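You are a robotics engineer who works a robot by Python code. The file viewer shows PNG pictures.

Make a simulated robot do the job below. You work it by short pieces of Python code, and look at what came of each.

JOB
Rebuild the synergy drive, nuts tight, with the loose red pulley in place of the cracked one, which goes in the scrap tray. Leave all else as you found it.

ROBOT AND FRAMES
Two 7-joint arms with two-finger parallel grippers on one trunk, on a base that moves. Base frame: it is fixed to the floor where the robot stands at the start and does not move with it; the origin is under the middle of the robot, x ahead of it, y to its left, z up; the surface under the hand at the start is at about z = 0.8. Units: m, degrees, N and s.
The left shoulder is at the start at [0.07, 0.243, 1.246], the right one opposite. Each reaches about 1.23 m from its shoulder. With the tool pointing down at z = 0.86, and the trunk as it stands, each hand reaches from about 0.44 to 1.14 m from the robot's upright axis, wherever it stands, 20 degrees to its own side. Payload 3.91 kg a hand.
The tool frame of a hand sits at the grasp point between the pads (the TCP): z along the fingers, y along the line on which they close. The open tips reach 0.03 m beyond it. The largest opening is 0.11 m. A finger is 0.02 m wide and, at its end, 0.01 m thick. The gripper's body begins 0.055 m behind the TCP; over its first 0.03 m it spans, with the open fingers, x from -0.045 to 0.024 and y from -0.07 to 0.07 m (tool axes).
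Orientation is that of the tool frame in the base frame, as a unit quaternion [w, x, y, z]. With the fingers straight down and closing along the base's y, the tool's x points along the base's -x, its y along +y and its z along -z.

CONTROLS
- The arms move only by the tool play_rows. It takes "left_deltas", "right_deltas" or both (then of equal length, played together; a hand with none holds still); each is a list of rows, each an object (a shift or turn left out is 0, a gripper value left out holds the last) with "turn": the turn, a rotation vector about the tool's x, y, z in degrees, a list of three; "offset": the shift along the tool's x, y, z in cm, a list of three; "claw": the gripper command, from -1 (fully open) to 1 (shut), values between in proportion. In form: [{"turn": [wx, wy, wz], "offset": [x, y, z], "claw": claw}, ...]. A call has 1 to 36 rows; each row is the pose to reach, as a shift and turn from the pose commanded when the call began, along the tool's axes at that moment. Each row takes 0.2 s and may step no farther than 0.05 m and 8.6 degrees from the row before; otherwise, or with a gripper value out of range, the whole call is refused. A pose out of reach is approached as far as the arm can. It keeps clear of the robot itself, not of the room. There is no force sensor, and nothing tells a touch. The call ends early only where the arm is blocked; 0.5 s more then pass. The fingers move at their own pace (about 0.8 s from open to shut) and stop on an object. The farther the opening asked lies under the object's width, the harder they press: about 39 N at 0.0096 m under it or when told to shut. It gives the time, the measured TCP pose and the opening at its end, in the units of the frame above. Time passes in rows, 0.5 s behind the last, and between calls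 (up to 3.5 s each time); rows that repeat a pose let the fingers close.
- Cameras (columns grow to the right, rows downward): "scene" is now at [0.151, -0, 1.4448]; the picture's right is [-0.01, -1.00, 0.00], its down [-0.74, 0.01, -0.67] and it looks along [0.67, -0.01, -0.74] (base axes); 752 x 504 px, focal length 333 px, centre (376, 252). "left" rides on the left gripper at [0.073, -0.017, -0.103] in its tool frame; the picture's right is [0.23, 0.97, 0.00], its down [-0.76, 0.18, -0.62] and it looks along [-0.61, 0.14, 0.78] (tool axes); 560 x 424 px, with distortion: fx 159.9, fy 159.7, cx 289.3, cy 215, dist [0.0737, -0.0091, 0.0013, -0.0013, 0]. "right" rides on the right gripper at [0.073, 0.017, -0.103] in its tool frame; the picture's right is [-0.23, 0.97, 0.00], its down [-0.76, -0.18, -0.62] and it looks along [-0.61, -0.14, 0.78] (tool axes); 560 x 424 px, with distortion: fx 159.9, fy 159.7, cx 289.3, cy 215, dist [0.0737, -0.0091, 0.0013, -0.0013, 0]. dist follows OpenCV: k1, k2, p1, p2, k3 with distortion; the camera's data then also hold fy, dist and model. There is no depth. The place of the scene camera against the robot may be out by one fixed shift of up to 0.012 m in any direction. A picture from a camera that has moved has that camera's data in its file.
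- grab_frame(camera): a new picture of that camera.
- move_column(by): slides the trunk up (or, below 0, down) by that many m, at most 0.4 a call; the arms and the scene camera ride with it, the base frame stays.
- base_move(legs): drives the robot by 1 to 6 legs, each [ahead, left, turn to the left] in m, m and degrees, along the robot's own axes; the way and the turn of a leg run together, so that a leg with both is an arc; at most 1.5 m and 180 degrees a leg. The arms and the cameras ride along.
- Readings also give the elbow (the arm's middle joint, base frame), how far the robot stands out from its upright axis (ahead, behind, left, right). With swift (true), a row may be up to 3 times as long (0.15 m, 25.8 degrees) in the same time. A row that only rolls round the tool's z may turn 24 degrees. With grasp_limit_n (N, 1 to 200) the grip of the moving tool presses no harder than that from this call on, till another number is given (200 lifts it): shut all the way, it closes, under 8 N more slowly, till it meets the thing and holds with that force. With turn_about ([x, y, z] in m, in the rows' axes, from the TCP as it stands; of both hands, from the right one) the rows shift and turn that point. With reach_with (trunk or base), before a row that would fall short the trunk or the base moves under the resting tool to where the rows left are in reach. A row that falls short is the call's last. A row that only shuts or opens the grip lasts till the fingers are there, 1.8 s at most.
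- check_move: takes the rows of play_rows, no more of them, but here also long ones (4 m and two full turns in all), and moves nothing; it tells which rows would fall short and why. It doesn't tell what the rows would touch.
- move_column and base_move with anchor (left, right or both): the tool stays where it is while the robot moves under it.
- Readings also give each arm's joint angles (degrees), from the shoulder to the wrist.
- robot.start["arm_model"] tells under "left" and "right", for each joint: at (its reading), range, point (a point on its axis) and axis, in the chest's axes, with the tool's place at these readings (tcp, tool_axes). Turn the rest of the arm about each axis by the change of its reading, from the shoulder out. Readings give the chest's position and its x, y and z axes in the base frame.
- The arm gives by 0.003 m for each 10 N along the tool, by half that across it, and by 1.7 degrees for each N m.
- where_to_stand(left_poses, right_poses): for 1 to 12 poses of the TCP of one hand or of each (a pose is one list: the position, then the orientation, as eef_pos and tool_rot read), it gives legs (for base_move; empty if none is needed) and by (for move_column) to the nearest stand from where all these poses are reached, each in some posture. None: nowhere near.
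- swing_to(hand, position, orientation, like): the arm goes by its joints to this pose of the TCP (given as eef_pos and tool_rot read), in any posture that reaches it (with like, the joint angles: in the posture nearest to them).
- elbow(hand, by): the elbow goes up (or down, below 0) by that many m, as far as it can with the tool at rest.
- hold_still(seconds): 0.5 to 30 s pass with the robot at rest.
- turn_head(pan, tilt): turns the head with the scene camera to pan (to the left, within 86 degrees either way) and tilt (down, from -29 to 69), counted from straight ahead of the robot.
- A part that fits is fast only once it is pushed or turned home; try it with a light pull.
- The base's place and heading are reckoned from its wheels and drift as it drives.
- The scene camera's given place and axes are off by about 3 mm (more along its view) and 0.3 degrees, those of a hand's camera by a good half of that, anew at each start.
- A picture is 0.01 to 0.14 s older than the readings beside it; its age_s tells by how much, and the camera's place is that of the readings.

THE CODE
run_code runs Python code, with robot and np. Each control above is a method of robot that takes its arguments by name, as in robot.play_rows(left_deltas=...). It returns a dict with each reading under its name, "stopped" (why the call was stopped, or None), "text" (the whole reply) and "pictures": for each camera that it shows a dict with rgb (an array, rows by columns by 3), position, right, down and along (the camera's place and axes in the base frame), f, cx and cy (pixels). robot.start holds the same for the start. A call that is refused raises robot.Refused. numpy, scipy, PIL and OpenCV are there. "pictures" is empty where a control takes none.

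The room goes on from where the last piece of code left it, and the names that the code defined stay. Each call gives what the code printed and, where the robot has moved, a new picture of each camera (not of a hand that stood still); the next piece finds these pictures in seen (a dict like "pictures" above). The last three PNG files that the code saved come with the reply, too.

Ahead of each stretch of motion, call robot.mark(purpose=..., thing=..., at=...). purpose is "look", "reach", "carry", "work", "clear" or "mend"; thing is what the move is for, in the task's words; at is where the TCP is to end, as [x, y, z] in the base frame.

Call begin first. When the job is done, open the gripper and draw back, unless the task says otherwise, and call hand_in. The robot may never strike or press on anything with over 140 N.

Request:
begin()

```text
The code runs in /workdir/runs/start0.
time: 0.0
left_eef_pos: [0.6382, 0.3348, 1.1329]
left_tool_rot: [-0.001, 0.0, 1.0, 0.001]
left_gripper_width: 0.1101
left_joint angles: [60.0, 58.5, -43.1, 122.0, 87.0, -115.2, 56.5]
left_elbow: [0.3471, 0.6883, 1.1192]
right_eef_pos: [0.7824, -0.2867, 1.1599]
right_tool_rot: [-0.001, 0.0, 1.0, -0.001]
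right_gripper_width: 0.11
right_joint angles: [73.0, 46.6, -54.1, 102.4, -97.6, 114.7, -129.8]
right_elbow: [0.453, -0.6178, 1.1508]
trunk travel left (down, up): [-0.691, 0.249]
robot x, y, heading: [0.003, 0.0017, -0.1]
stands out: [0.849, 0.27, 0.789, 0.714]
chest position: [0.0112, -0.0001, 1.2453]
chest axes: [[1.0, 0.0, -0.0092], [0.0, 1.0, -0.0005], [0.0092, 0.0005, 1.0]]
head pan, tilt: [-0.5, 47.1]
at 0 s; pictures: scene, right, left
```

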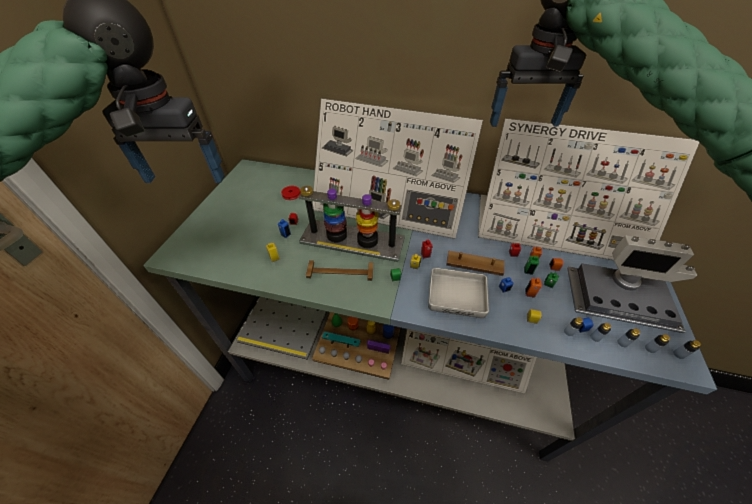

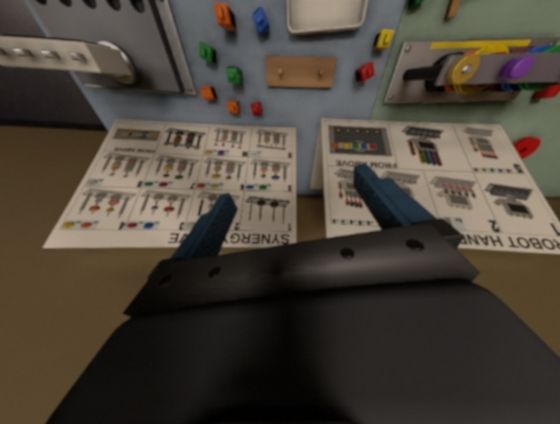

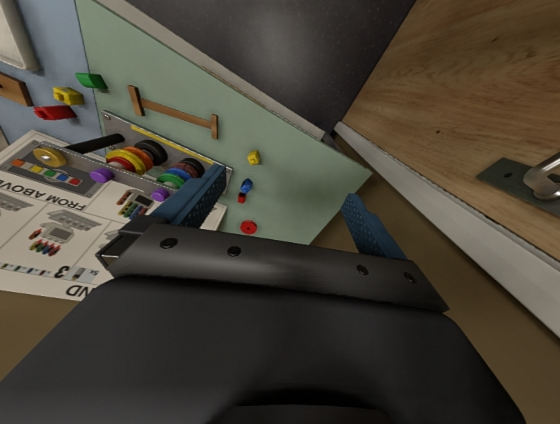

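```python
from PIL import Image
import cv2, os
print(os.getcwd())
print(robot.start.keys())
P=robot.start['pictures']
for k,v in P.items():
    print(k,{a:(b if a!='rgb' else b.shape) for a,b in v.items()})
def crop(pic,box,s,name):
    im=Image.fromarray(np.asarray(pic['rgb'] if isinstance(pic,dict) else pic).astype(np.uint8)).crop(box)
    im=im.resize((int(im.width*s),int(im.height*s)),Image.LANCZOS); im.save(name); return im
crop(P['scene'],(260,160,440,300),6,'a.png')
crop(P['scene'],(470,110,710,270),5,'b.png')
crop(P['left'],(0,60,300,280),4,'c.png')
print(robot.start['arm_model'])
print(robot.start['text'])
```

```text
/workdir/runs/start0
dict_keys(['stopped', 'text', 'time', 'left_eef_pos', 'left_tool_rot', 'left_gripper_width', 'left_joint angles', 'left_elbow', 'right_eef_pos', 'right_tool_rot', 'right_gripper_width', 'right_joint angles', 'right_elbow', 'trunk travel left (down, up)', 'robot x, y, heading', 'stands out', 'chest position', 'chest axes', 'head pan, tilt', 'pictures', 'arm_model'])
scene {'position': array([ 0.151 , -0.    ,  1.4448]), 'right': array([-8.9e-03, -1.0e+00,  6.0e-04]), 'down': array([-0.7392,  0.0062, -0.6735]), 'along': array([ 0.6734, -0.0065, -0.7392]), 'f': 333.4, 'cx': 376.0, 'cy': 252.0, 'age_s': 0.083, 'rgb': (504, 752, 3)}
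right {'position': array([ 0.7113, -0.2723,  1.2637]), 'right': array([ 2.265e-01,  9.740e-01, -6.000e-04]), 'down': array([ 0.7626, -0.1769,  0.6222]), 'along': array([ 0.6059, -0.1413, -0.7829]), 'f': 159.9, 'cx': 289.3, 'cy': 215.0, 'fy': 159.7, 'dist': array([ 0.0737, -0.0091,  0.0013, -0.0013,  0.    ]), 'model': 'radial', 'age_s': 0.082, 'rgb': (424, 560, 3)}
left {'position': array([0.5669, 0.3177, 1.2372]), 'right': array([-0.2277,  0.9738, -0.0013]), 'down': array([0.7614, 0.1789, 0.6231]), 'along': array([ 0.607 ,  0.1409, -0.7821]), 'f': 159.9, 'cx': 289.3, 'cy': 215.0, 'fy': 159.7, 'dist': array([ 0.0737, -0.0091,  0.0013, -0.0013,  0.    ]), 'model': 'radial', 'age_s': 0.073, 'rgb': (424, 560, 3)}
{'left': {'at': [60.04, 58.47, -43.07, 122.02, 87.02, -115.15, 56.45], 'range': [[-66.0, 170.0], [-23.0, 147.0], [-147.0, 147.0], [2.0, 144.0], [-164.0, 164.0], [-115.0, 115.0], [-172.0, 172.0]], 'point': [[0.0586, 0.1552, 0.0014], [0.0586, 0.2418, 0.0014], [0.1325, 0.3801, -0.0402], [0.337, 0.6896, -0.1243], [0.4471, 0.5888, -0.0564], [0.6144, 0.3326, 0.0905], [0.6153, 0.3326, 0.0356]], 'axis': [[0.0, -1.0, -0.0005], [0.4914, -0.0005, 0.8709], [-0.4554, -0.8525, 0.2565], [0.2067, -0.3815, -0.901], [-0.4927, 0.7549, -0.4327], [-0.8334, -0.5525, -0.015], [-0.0172, -0.0011, 0.9999]], 'slides': [False, False, False, False, False, False, False], 'tcp': [0.6176, 0.3328, -0.0994], 'tool_axes': [[-0.9999, 0.0001, -0.0172], [0.0001, 1.0, 0.0011], [0.0172, 0.0011, -0.9999]]}, 'right': {'at': [72.96, 46.65, -54.09, 102.35, -97.61, 114.7, -129.76], 'range': [[-66.0, 170.0], [-23.0, 147.0], [-147.0, 147.0], [2.0, 144.0], [-164.0, 164.0], [-115.0, 115.0], [-172.0, 172.0]], 'point': [[0.0586, -0.1565, 0.0012], [0.0586, -0.2432, 0.0012], [0.1654, -0.3611, -0.0306], [0.4416, -0.6157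, -0.0899], [0.563, -0.5261, -0.0255], [0.7577, -0.289, 0.1197], [0.7586, -0.289, 0.0648]], 'axis': [[0.0, -1.0, -0.0005], [-0.2843, 0.0005, -0.9587], [0.6581, -0.727, -0.1956], [-0.1787, -0.4032, 0.8975], [0.5736, 0.6984, 0.4279], [-0.7687, 0.6395, -0.0134], [0.0174, 0.0, -0.9998]], 'slides': [False, False, False, False, False, False, False], 'tcp': [0.761, -0.289, -0.0702], 'tool_axes': [[-0.9998, -0.0001, -0.0174], [-0.0001, 1.0, 0.0], [0.0174, 0.0, -0.9998]]}}
time: 0.0
left_eef_pos: [0.6382, 0.3348, 1.1329]
left_tool_rot: [-0.001, 0.0, 1.0, 0.001]
left_gripper_width: 0.1101
left_joint angles: [60.0, 58.5, -43.1, 122.0, 87.0, -115.2, 56.5]
left_elbow: [0.3471, 0.6883, 1.1192]
right_eef_pos: [0.7824, -0.2867, 1.1599]
right_tool_rot: [-0.001, 0.0, 1.0, -0.001]
right_gripper_width: 0.11
right_joint angles: [73.0, 46.6, -54.1, 102.4, -97.6, 114.7, -129.8]
right_elbow: [0.453, -0.6178, 1.1508]
trunk travel left (down, up): [-0.691, 0.249]
robot x, y, heading: [0.003, 0.0017, -0.1]
stands out: [0.849, 0.27, 0.789, 0.714]
chest position: [0.0112, -0.0001, 1.2453]
chest axes: [[1.0, 0.0, -0.0092], [0.0, 1.0, -0.0005], [0.0092, 0.0005, 1.0]]
head pan, tilt: [-0.5, 47.1]
at 0 s; pictures: a.png, b.png, c.png
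```

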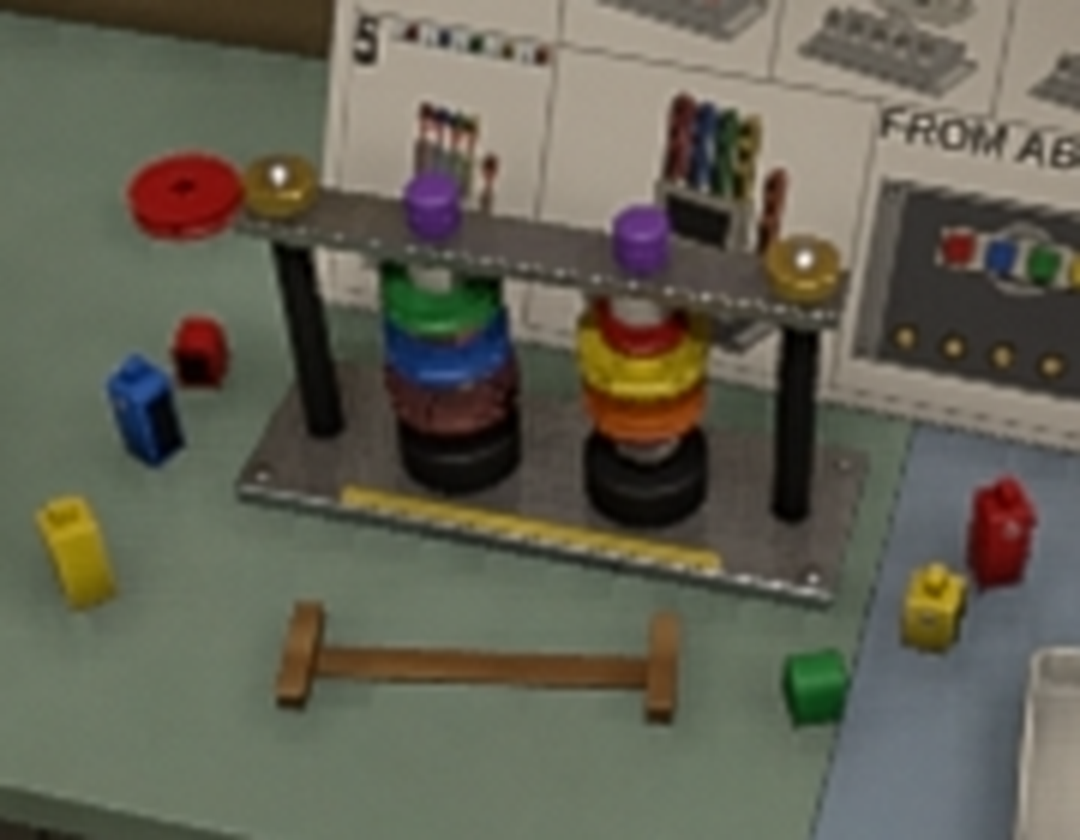

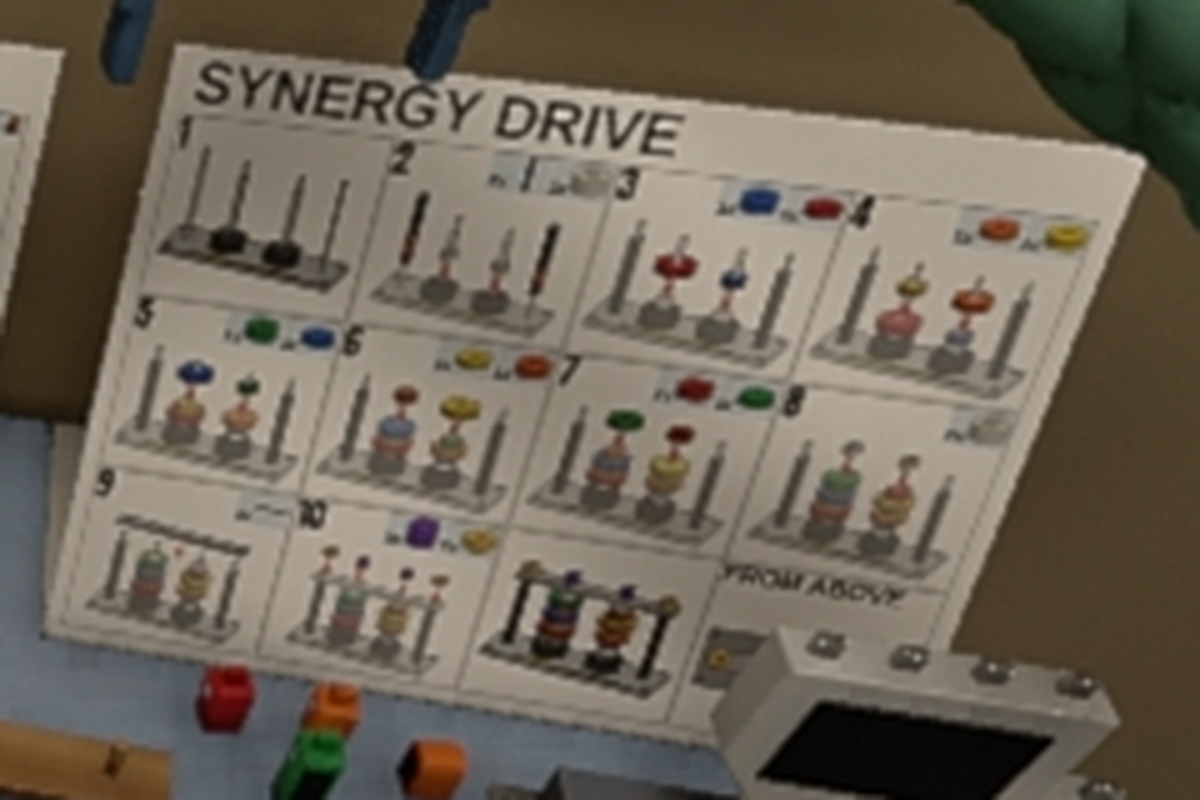

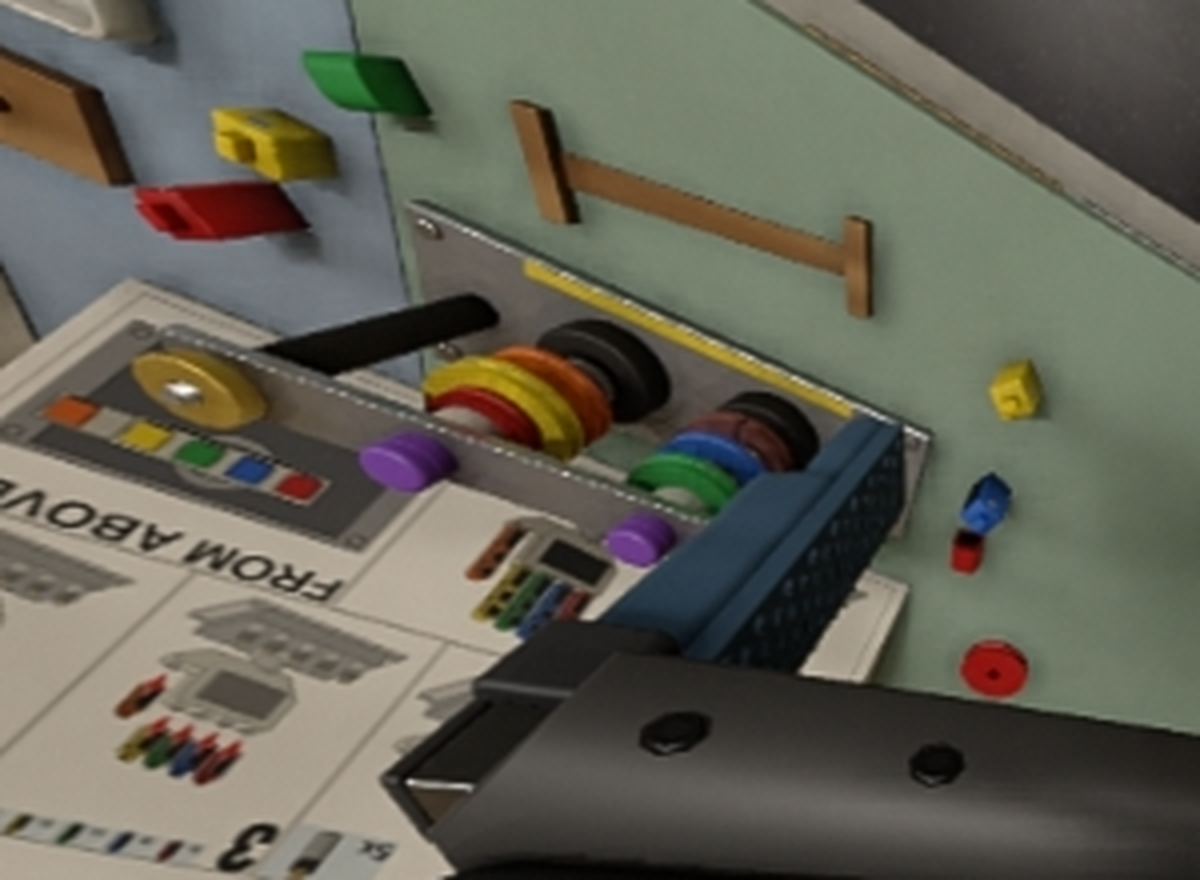

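```python
from scipy.spatial.transform import Rotation as Rot
np.set_printoptions(precision=4,suppress=True,linewidth=150)
def Kof(p):
    return np.array([[p['f'],0,p['cx']],[0,p.get('fy',p['f']),p['cy']],[0,0,1.]]), np.array(p.get('dist',np.zeros(5)),float)
def Rcam(p):
    R=np.array([p['right'],p['down'],p['along']],float).T
    u,s,vt=np.linalg.svd(R); return u@vt
def ray(p,uv):
    K,d=Kof(p)
    n=cv2.undistortPointsIter(np.array([[uv]],float),K,d,None,None,(3,100,1e-9))[0,0]
    r=Rcam(p)@np.array([n[0],n[1],1]); return np.array(p['position'],float),r/np.linalg.norm(r)
def onz(p,uv,z):
    o,r=ray(p,uv); return o+r*(z-o[2])/r[2]
def proj(p,X):
    K,d=Kof(p); X=np.atleast_2d(np.array(X,float))
    c=(X-p['position'])@Rcam(p)
    x=c[:,0]/c[:,2]; y=c[:,1]/c[:,2]; r2=x*x+y*y
    k=1+d[0]*r2+d[1]*r2**2+d[4]*r2**3
    xd=x*k+2*d[2]*x*y+d[3]*(r2+2*x*x); yd=y*k+d[2]*(r2+2*y*y)+2*d[3]*x*y
    return np.stack([K[0,0]*xd+K[0,2],K[1,1]*yd+K[1,2]],1)
def tri(*obs):
    A=np.zeros((3,3)); b=np.zeros(3); rs=[]
    for p,uv in obs:
        o,r=ray(p,uv); M=np.eye(3)-np.outer(r,r); A+=M; b+=M@o; rs.append((o,M))
    X=np.linalg.solve(A,b); return X,[round(float(np.linalg.norm(M@(X-o))),4) for o,M in rs]
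S=P['scene'];L=P['left'];Rr=P['right']
sa=lambda x,y:(260+x/6-.5,160+y/6-.5)
lc=lambda x,y:(x/4-.5,60+y/4-.5)
for n,a,b in [('nutR',sa(803,260),lc(180,390)),('capR',sa(641,222),lc(392,462)),('capL',sa(433,188),lc(632,540)),('red',sa(184,187),lc(993,673)),
  ('basFR',sa(828,597),lc(412,203)),('basFL',sa(240,487),lc(932,432)),('restRf',sa(660,712),lc(530,103)),('restLf',sa(290,697),lc(858,218)),('restRb',sa(665,616),lc(552,222)),('restLb',sa(310,604),lc(858,316))]:
    print(n,tri((S,a),(L,b)))
for n,uv in [('tFL',(146,266)),('tFR',(716,391)),('tBL',(243,160)),('tray',(459,292)),('block',(475,263)),('nutL',sa(280,176))]:
    print(n,onz(S,uv,0.8))
crop(S,(400,220,600,340),6,'a.png')
crop(Rr,(180,0,560,200),3.5,'b.png')
crop(S,(220,290,560,400),4,'c.png')
```

```text
nutR (array([ 0.7604, -0.0468,  0.9489]), [0.0022, 0.0022])
capR (array([0.7763, 0.0169, 0.9526]), [0.0, 0.0])
capL (array([0.7988, 0.1007, 0.9512]), [0.001, 0.001])
red (array([0.9975, 0.2606, 0.8029]), [0.0, 0.0])
basFR (array([ 0.7136, -0.061 ,  0.8014]), [0.001, 0.001])
basFL (array([0.7793, 0.2016, 0.7996]), [0.0024, 0.0024])
restRf (array([0.6517, 0.0112, 0.8001]), [0.0003, 0.0003])
restLf (array([0.6602, 0.1631, 0.8   ]), [0.001, 0.001])
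restRb (array([0.7021, 0.008 , 0.8044]), [0.0021, 0.0021])
restLb (array([0.7118, 0.1602, 0.8003]), [0.0005, 0.0005])
tFL [0.6956 0.574  0.8   ]
tFR [ 0.3763 -0.6475  0.8   ]
tBL [1.1771 0.4551 0.8   ]
tray [ 0.6091 -0.2003  0.8   ]
block [ 0.6985 -0.2568  0.8   ]
nutL [1.0104 0.2127 0.8   ]
at 0 s; pictures: a.png, b.png, c.png
```

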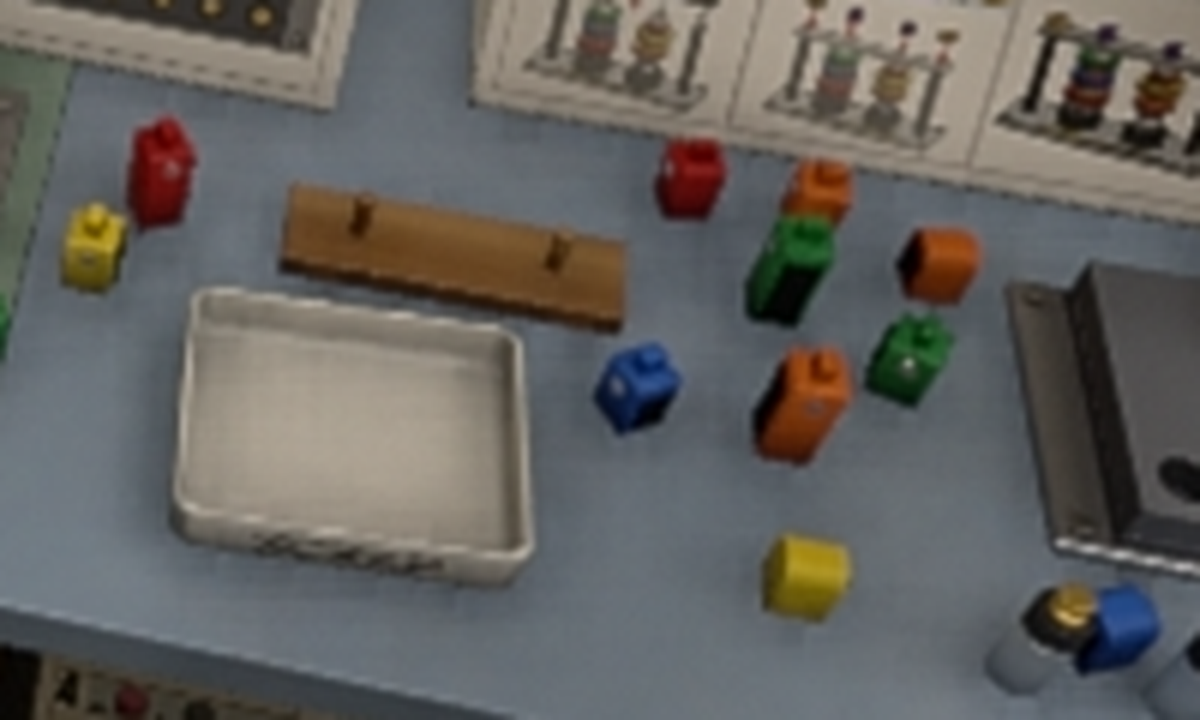

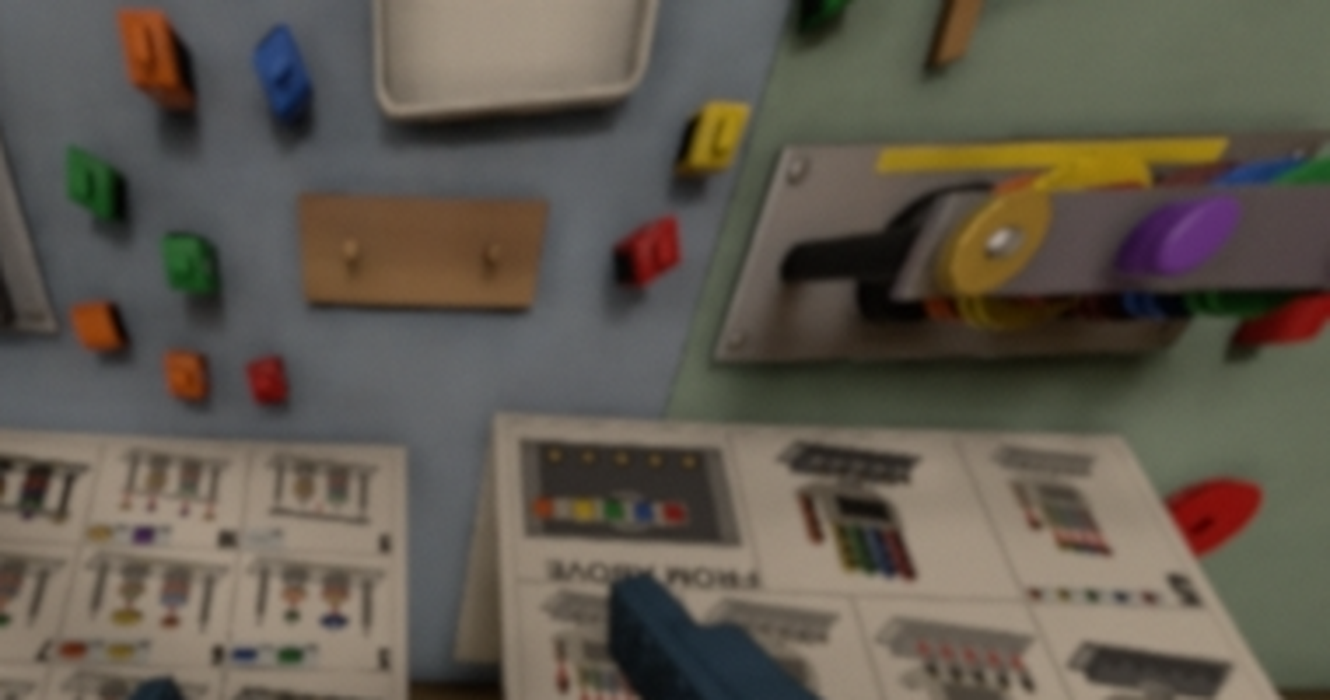

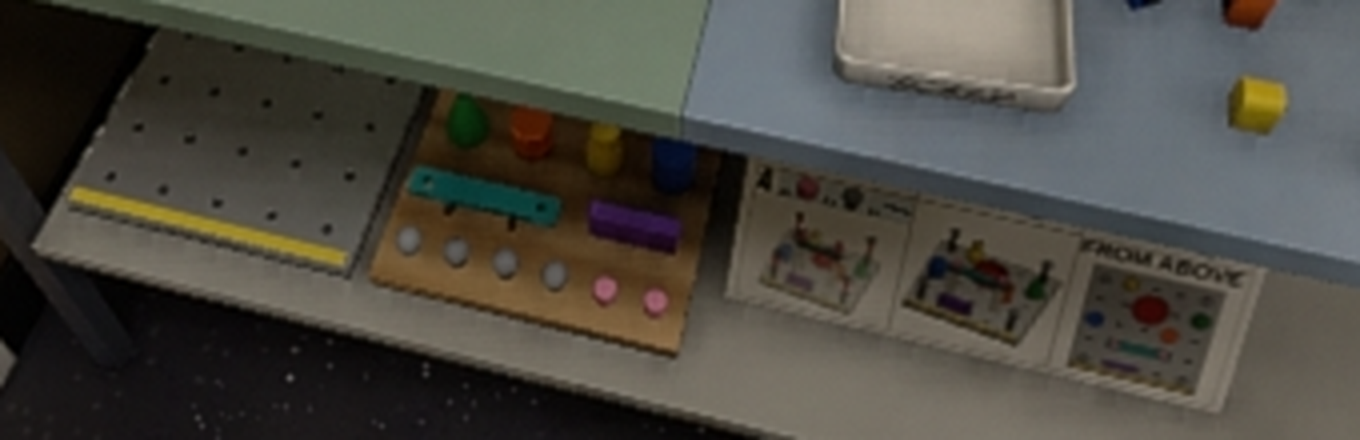

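```python
def grab(cam,n=6):
    fs=[robot.grab_frame(camera=cam) for i in range(n)]
    p=dict(fs[-1]['pictures'][cam])
    p['rgb']=np.mean([f['pictures'][cam]['rgb'].astype(float) for f in fs],0)
    global last; last=fs[-1]
    return p
S=grab('scene',10);L=grab('left',10);Rr=grab('right',10)
print(last['text'])
def zoom(pic,box,s,name=None,gam=0.75,grid=10,pts=None,lines=None):
    a=np.asarray(pic['rgb'],np.float32)
    x0,y0,x1,y1=box
    M=np.array([[s,0,-s*x0],[0,s,-s*y0]],float)
    o=cv2.warpAffine(a,M,(int((x1-x0)*s),int((y1-y0)*s)),flags=cv2.INTER_CUBIC)
    o=(255*(np.clip(o,0,255)/255)**gam).astype(np.uint8).copy()
    if grid:
        for x in range(int(np.ceil(x0/grid))*grid,int(x1),grid):
            X=int((x-x0)*s); cv2.line(o,(X,0),(X,8),(255,255,0),1); cv2.putText(o,str(x),(X+2,20),0,0.4,(255,255,0),1)
        for y in range(int(np.ceil(y0/grid))*grid,int(y1),grid):
            Y=int((y-y0)*s); cv2.line(o,(0,Y),(8,Y),(255,255,0),1); cv2.putText(o,str(y),(10,Y+4),0,0.4,(255,255,0),1)
    if pts is not None:
        for q in proj(pic,pts):
            cv2.drawMarker(o,(int(round((q[0]-x0)*s)),int(round((q[1]-y0)*s))),(0,255,255),cv2.MARKER_CROSS,10,1)
    if lines is not None:
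        for l in lines:
            q=(proj(pic,l)-[x0,y0])*s
            cv2.polylines(o,[np.round(q*16).astype(np.int32)],False,(0,255,255),1,cv2.LINE_AA,4)
    if name: Image.fromarray(o).save(name)
    return o
zoom(S,(290,175,415,270),10,'a.png')
zoom(L,(20,100,240,220),6,'b.png')
zoom(S,(485,120,705,260),6,'c.png')
```

```text
taken
at 0 s; pictures: a.png, b.png, c.png
```

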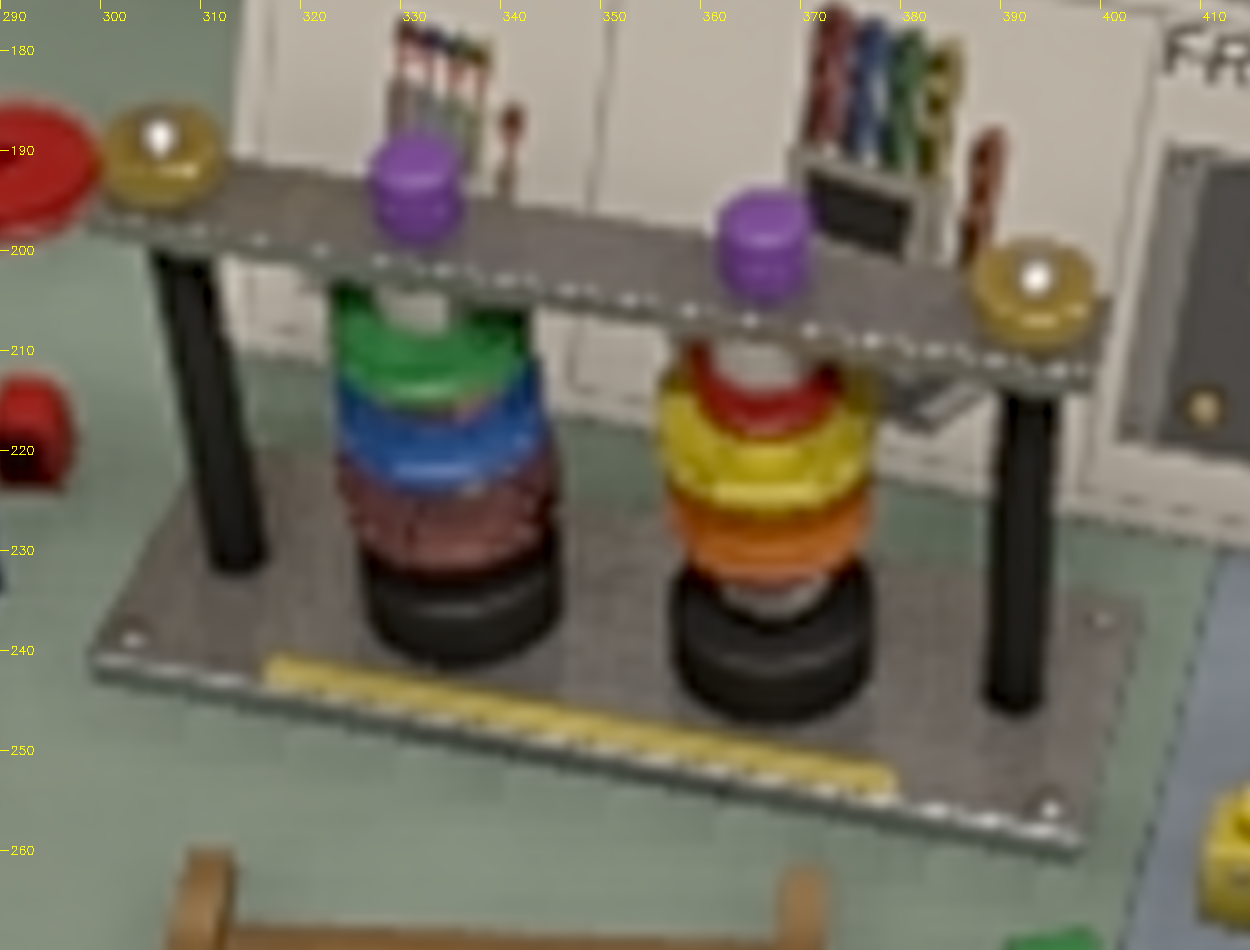

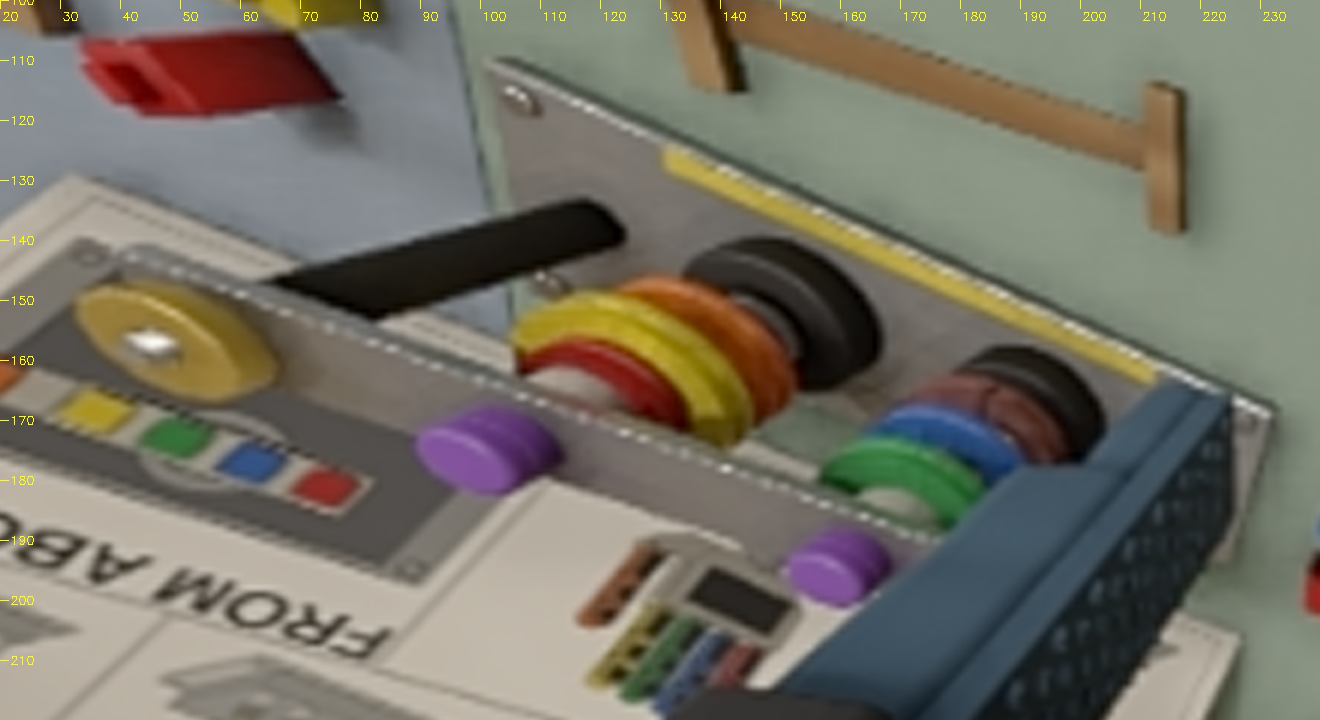

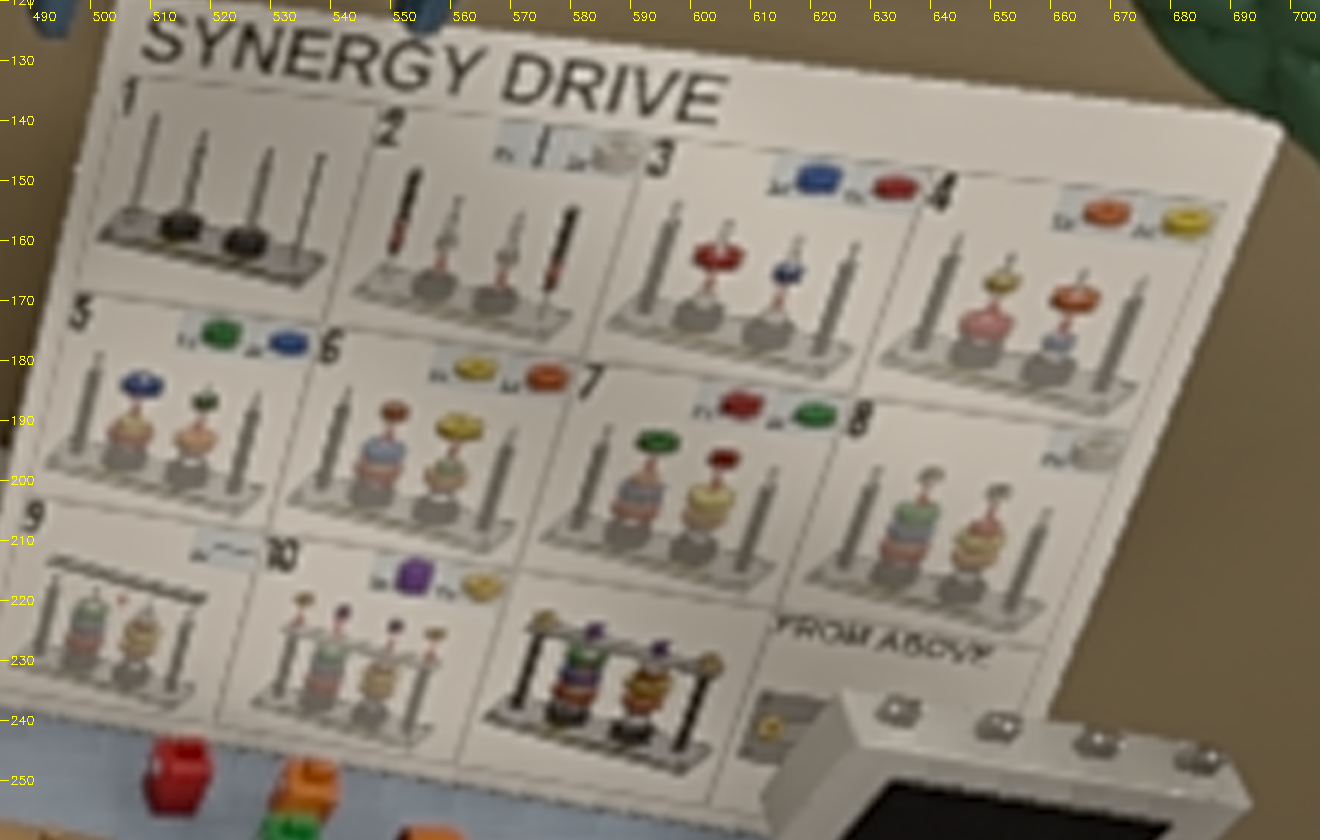

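```python
zoom(S,(230,90,500,330),4.5,'a.png',grid=20)
zoom(L,(0,40,300,320),4,'b.png',grid=20)
zoom(Rr,(300,0,560,270),4.5,'c.png',grid=20)
```

```text
at 0 s; pictures: a.png, b.png, c.png
```

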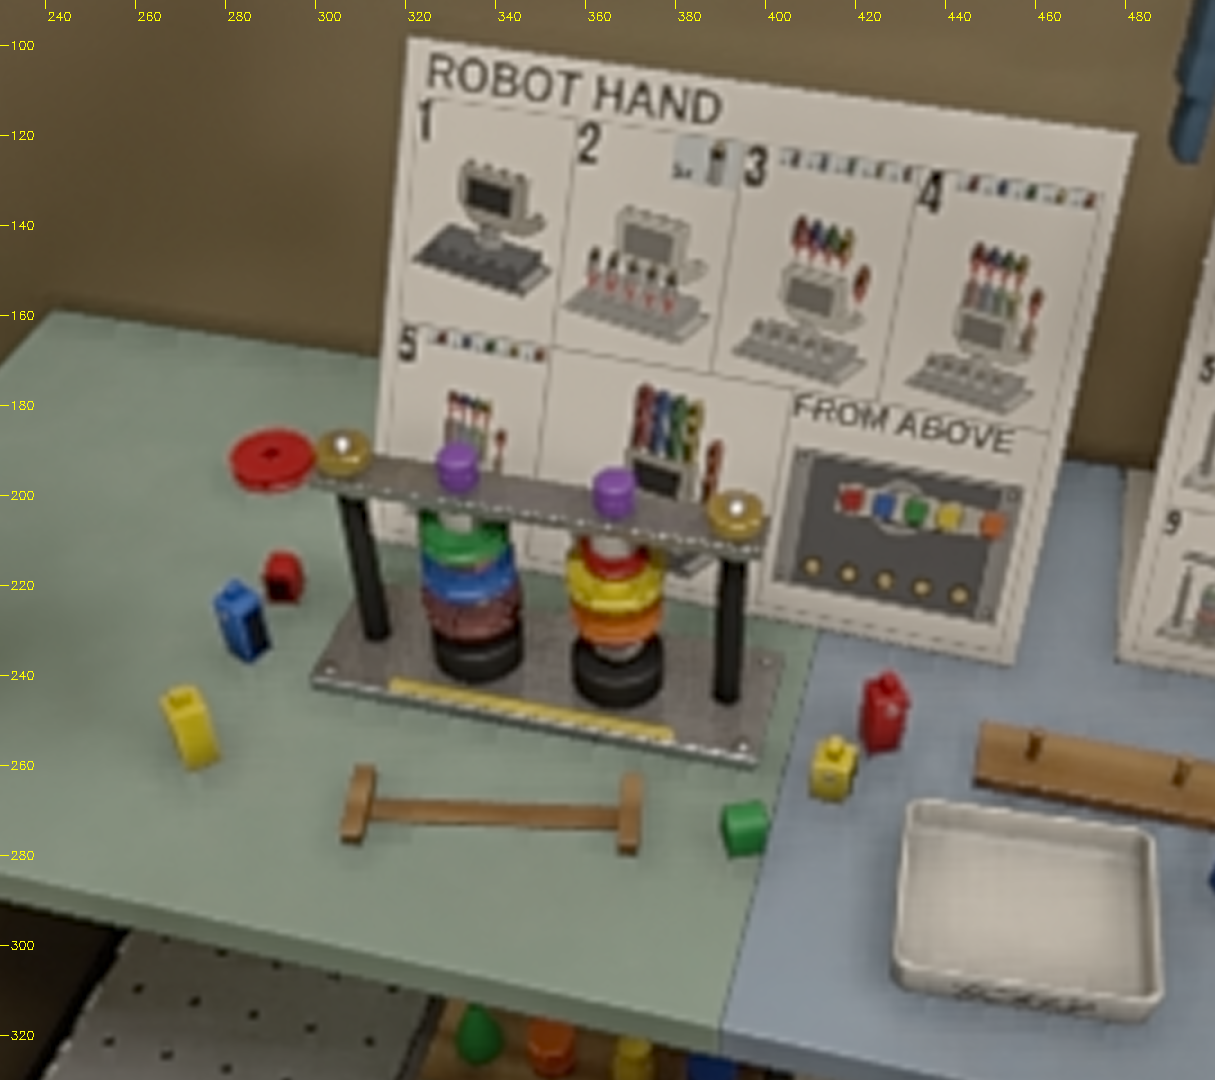

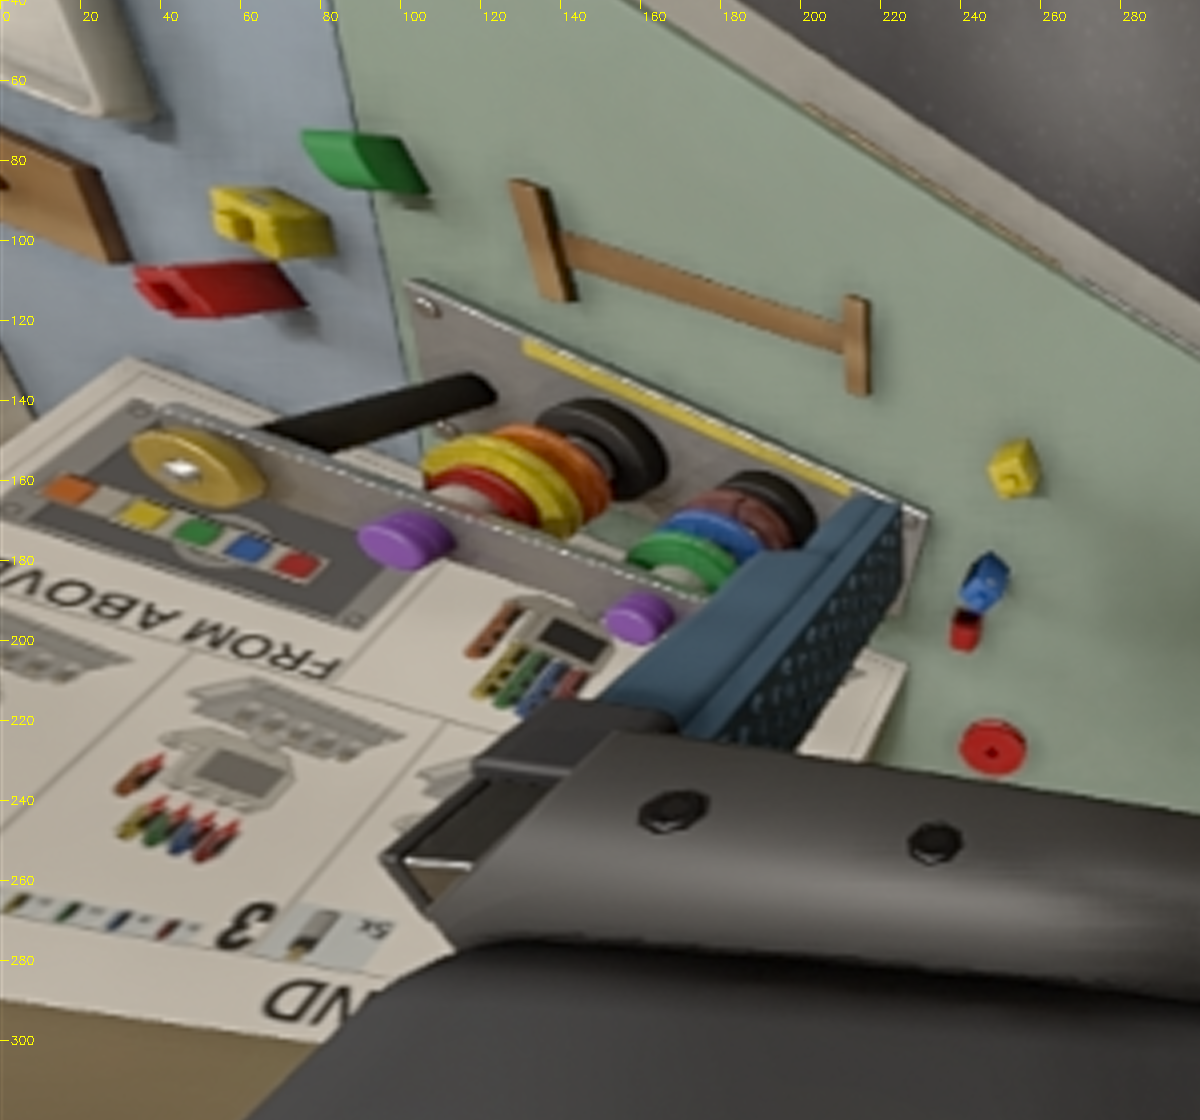

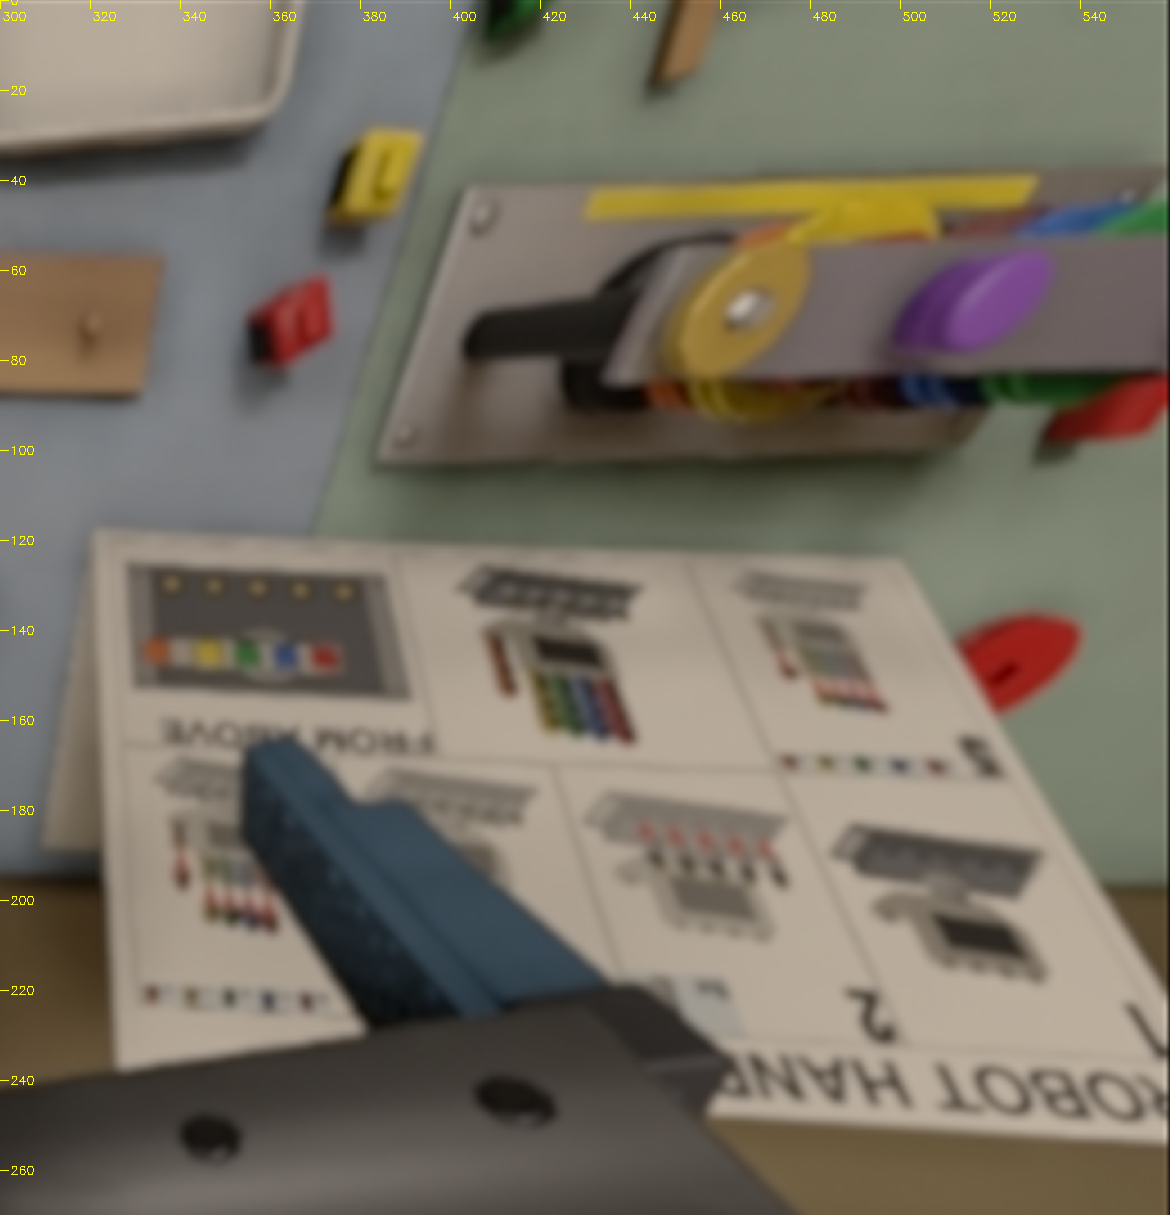

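```python
s_=lambda x,y:(230+x/4.5,90+y/4.5)
l_=lambda x,y:(x/4,40+y/4)
r_=lambda x,y:(300+x/4.5,y/4.5)
s2=lambda x,y:(290+x/10,175+y/10)
l2=lambda x,y:(20+x/6,100+y/6)
T={}
T['postBR']=tri((S,s_(1012,664)),(L,l_(130,357)),(Rr,r_(94,528)))
T['postBL']=tri((L,l_(907,663)),(Rr,r_(902,558)))
T['p3']=tri((S,s_(757,165)),(L,l_(245,925)))
T['p2']=tri((S,s_(590,143)),(Rr,r_(872,1015)))
T['p5']=tri((S,s_(408,345)),(Rr,r_(982,757)))
T['preddot']=tri((S,s_(851,498)),(L,l_(297,565)),(Rr,r_(324,657)))
T['nutR']=tri((S,s2(1036,278)),(L,l2(150,344)),(Rr,r_(745,308)))
T['capR']=tri((S,s2(766,218)),(L,l2(466,457)),(Rr,r_(998,298)))
T['capL']=tri((S,s2(414,163)),(L,l2(822,568)))
T['screwFR']=tri((S,s2(1051,808)),(L,l2(518,97)),(Rr,r_(481,213)))
T['screwBR']=tri((S,s2(1103,620)),(L,l2(547,280)),(Rr,r_(403,436)))
T['screwFL']=tri((S,s2(133,639)),(L,l2(1247,420)))
T['red']=tri((S,s_(270,453)),(L,l_(991,752)),(Rr,r_(1005,670)))
T['yelL']=tri((S,s_(181,695)),(L,l_(1010,480)))
T['blueL']=tri((S,s_(234,588)),(L,l_(984,595)))
T['redL']=tri((S,s_(283,560)),(L,l_(965,638)))
T['green']=tri((S,s_(745,812)),(L,l_(330,155)))
T['yelR']=tri((S,s_(836,745)),(L,l_(232,225)),(Rr,r_(390,170)))
T['redR']=tri((S,s_(889,680)),(L,l_(160,290)),(Rr,r_(298,320)))
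for k,v in T.items(): print(k,v)
pp=np.array([T[k][0] for k in ['postBR','postBL','p3','p2','p5','preddot']])
c=pp.mean(0); n=np.linalg.svd(pp-c)[2][2]; print('poster',c,n,(pp-c)@n)
def onplane(p,uv,c,n):
    o,r=ray(p,uv); return o+r*((c-o)@n)/(r@n)
print(onplane(S,s_(408,38),c,n),onplane(S,s_(1137,134),c,n))
print('nutL',onz(S,s2(160,137),T['nutR'][0][2]))
for nm,uv in [('trayBL',s_(905,802)),('trayBR',s_(1155,824)),('trayFL',s_(893,962)),('trayFR',s_(1162,1000))]: print(nm,onz(S,uv,0.825))
for nm,uv in [('edge1',s_(0,875)),('edge2',s_(722,1028)),('edge3',(146,266))]: print(nm,onz(S,uv,0.8))
```

```text
postBR (array([ 0.7891, -0.2155,  0.8054]), [0.0054, 0.0038, 0.0037])
postBL (array([0.9081, 0.1892, 0.8095]), [0.0003, 0.0003])
p3 (array([ 0.98  , -0.0657,  1.0235]), [0.0023, 0.0023])
p2 (array([0.9903, 0.032 , 1.0331]), [0.0033, 0.0033])
p5 (array([0.9594, 0.149 , 0.919 ]), [0.0042, 0.0042])
preddot (array([ 0.8593, -0.1186,  0.8759]), [0.0051, 0.0029, 0.0033])
nutR (array([ 0.7568, -0.0425,  0.9542]), [0.0055, 0.0027, 0.0038])
capR (array([0.7726, 0.0206, 0.9587]), [0.0054, 0.0026, 0.0039])
capL (array([0.7979, 0.1009, 0.9517]), [0.0001, 0.0001])
screwFR (array([ 0.7177, -0.0503,  0.8125]), [0.0049, 0.003, 0.0034])
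screwBR (array([ 0.7862, -0.0677,  0.8125]), [0.0053, 0.0027, 0.0036])
screwFL (array([0.7873, 0.191 , 0.8007]), [0.0001, 0.0001])
red (array([0.983 , 0.2602, 0.8166]), [0.0045, 0.0028, 0.0021])
yelL (array([0.7277, 0.2601, 0.8404]), [0.0017, 0.0017])
blueL (array([0.8158, 0.2478, 0.8382]), [0.0034, 0.0034])
redL (array([0.8738, 0.232 , 0.8105]), [0.002, 0.002])
green (array([ 0.6595, -0.0527,  0.822 ]), [0.0014, 0.0014])
yelR (array([ 0.6963, -0.0985,  0.8359]), [0.0049, 0.0025, 0.0036])
redR (array([ 0.7307, -0.1312,  0.849 ]), [0.003, 0.0021, 0.0022])
poster [ 0.9144 -0.0049  0.9111] [-0.8261  0.226   0.5163] [ 0.0013 -0.0034 -0.0099  0.0086  0.0017  0.0017]
[1.0498 0.1387 1.0649] [ 0.9358 -0.2678  1.0605]
nutL [0.8054 0.1623 0.9542]
trayBL [ 0.6617 -0.1377  0.825 ]
trayBR [ 0.6455 -0.268   0.825 ]
trayFL [ 0.5604 -0.1196  0.825 ]
trayFR [ 0.5377 -0.2462  0.825 ]
edge1 [0.6359 0.346  0.8   ]
edge2 [ 0.5391 -0.0358  0.8   ]
edge3 [0.6956 0.574  0.8   ]
at 0 s; pictures: none, as the robot has not moved
```

```python
print('floor wall pts',onz(S,(215,392),0),onz(S,(152,503),0),onz(S,(224,380),0))
AM=robot.start['arm_model']['left']
chest_p=np.array(robot.start['chest position']); chest_R=np.array(robot.start['chest axes']).T
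def fk(q,am=AM,cp=None,cR=None,full=False):
    cp=chest_p if cp is None else cp; cR=chest_R if cR is None else cR
    R=np.eye(3); t=np.zeros(3); pts=[]
    for i in range(7):
        a=np.array(am['axis'][i]); a=a/np.linalg.norm(a); p=np.array(am['point'][i])
        pts.append(cp+cR@(R@p+t))
        Ri=Rot.from_rotvec(a*np.radians(q[i]-am['at'][i])).as_matrix()
        t=R@(p-Ri@p)+t; R=R@Ri
    X=cp+cR@(R@np.array(am['tcp'])+t); Rt=cR@R@np.array(am['tool_axes']).T
    return (X,Rt,pts) if full else (X,Rt)
print(fk(AM['at'],full=True))
def q2R(q): return Rot.from_quat([q[1],q[2],q[3],q[0]]).as_matrix()
def R2q(R):
    q=Rot.from_matrix(R).as_quat(); return [float(q[3]),float(q[0]),float(q[1]),float(q[2])]
R0=np.diag([-1.,1,-1])
def Rt(yaw,tilt=0):
    # yaw about world z (ccw from above); tilt>0: fingers point forward
    return Rot.from_euler('z',yaw,degrees=True).as_matrix()@Rot.from_euler('y',-tilt,degrees=True).as_matrix()@R0
from scipy.optimize import least_squares
def ik(X,R,q0,cp=None):
    lo,hi=np.array(AM['range']).T
    def f(q):
        x,r=fk(q,cp=cp); return np.r_[(x-X)*100,Rot.from_matrix(r@R.T).as_rotvec()*20,(q-q0)*2e-4]
    s=least_squares(f,np.clip(q0,lo+.1,hi-.1),bounds=(lo,hi)); return s.x,np.abs(s.fun[:6]).max()
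q0=np.array(AM['at'])
for nm,X,R in [('capL',(0.8,0.1,0.97),Rt(-15)),('nutR',(0.757,-0.043,0.97),Rt(-15)),('nutRhi',(0.757,-0.043,1.03),Rt(-15)),('park',(0.85,0.4,0.83),Rt(-15)),('parkhi',(0.78,0.4,0.98),Rt(-15)),('red',(0.99,0.26,0.83),Rt(-15)),('redT',(0.98,0.26,0.83),Rt(-15,45)),('crack',(0.79,0.1,0.86),Rt(-15,45)),('tray',(0.6,-0.19,0.85),Rt(-40,45)),('rest',(0.68,0.1,0.83),Rt(-95))]:
    q,e=ik(np.array(X),R,q0); print(nm,q.round(0),round(e,3),fk(q,full=True)[2][3])
zoom(S,(0,0,240,200),5,'a.png',grid=20,gam=0.55)
zoom(S,(470,0,620,140),7,'b.png',grid=20,gam=0.55)
```

```text
floor wall pts [0.6702 0.677  0.    ] [0.2935 0.7765 0.    ] [ 0.7209  0.654  -0.    ]
(array([0.6279, 0.3327, 1.1401]), array([[-1.0001,  0.0001,  0.008 ],
       [ 0.0001,  1.    ,  0.0006],
       [-0.008 ,  0.0006, -1.0001]]), [array([0.0698, 0.1551, 1.2461]), array([0.0698, 0.2417, 1.246 ]), array([0.1433, 0.38  , 1.2037]), array([0.3471, 0.6894, 1.1176]), array([0.4578, 0.5887, 1.1845]), array([0.6264, 0.3325, 1.33  ]), array([0.6268, 0.3325, 1.2751])])
capL [  63.   30.  -61.   96.   68. -106.   42.] 0.0 [0.5069 0.4876 1.0402]
nutR [  64.   19.  -65.   96.   66. -107.   53.] 0.0 [0.5436 0.3903 1.0286]
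nutRhi [  67.   19.  -63.   97.   70. -110.   54.] 0.0 [0.5572 0.3863 1.0579]
park [ 54.  47. -58.  83.  66. -91.  14.] 0.0 [0.3982 0.6151 1.0302]
parkhi [  56.   54.  -52.   99.   73. -102.   22.] 0.0 [0.3649 0.6641 1.0778]
red [ 65.  26. -64.  57.  64. -89.  11.] 0.0 [0.5281 0.451  1.0459]
redT [ 50.  39. -57.  82.  41. -49.  27.] 0.0 [0.4223 0.554  0.9776]
crack [ 45.  39. -62. 111.  23. -67.  51.] 0.0 [0.3931 0.555  0.9442]
tray [ 46.  19. -77. 117.  17. -73.  49.] 0.0 [0.4516 0.3856 0.8891]
rest [ 56.  38. -73. 109.  64. -93. -29.] 0.0 [0.4502 0.5445 1.0064]
at 0 s; pictures: a.png, b.png
```

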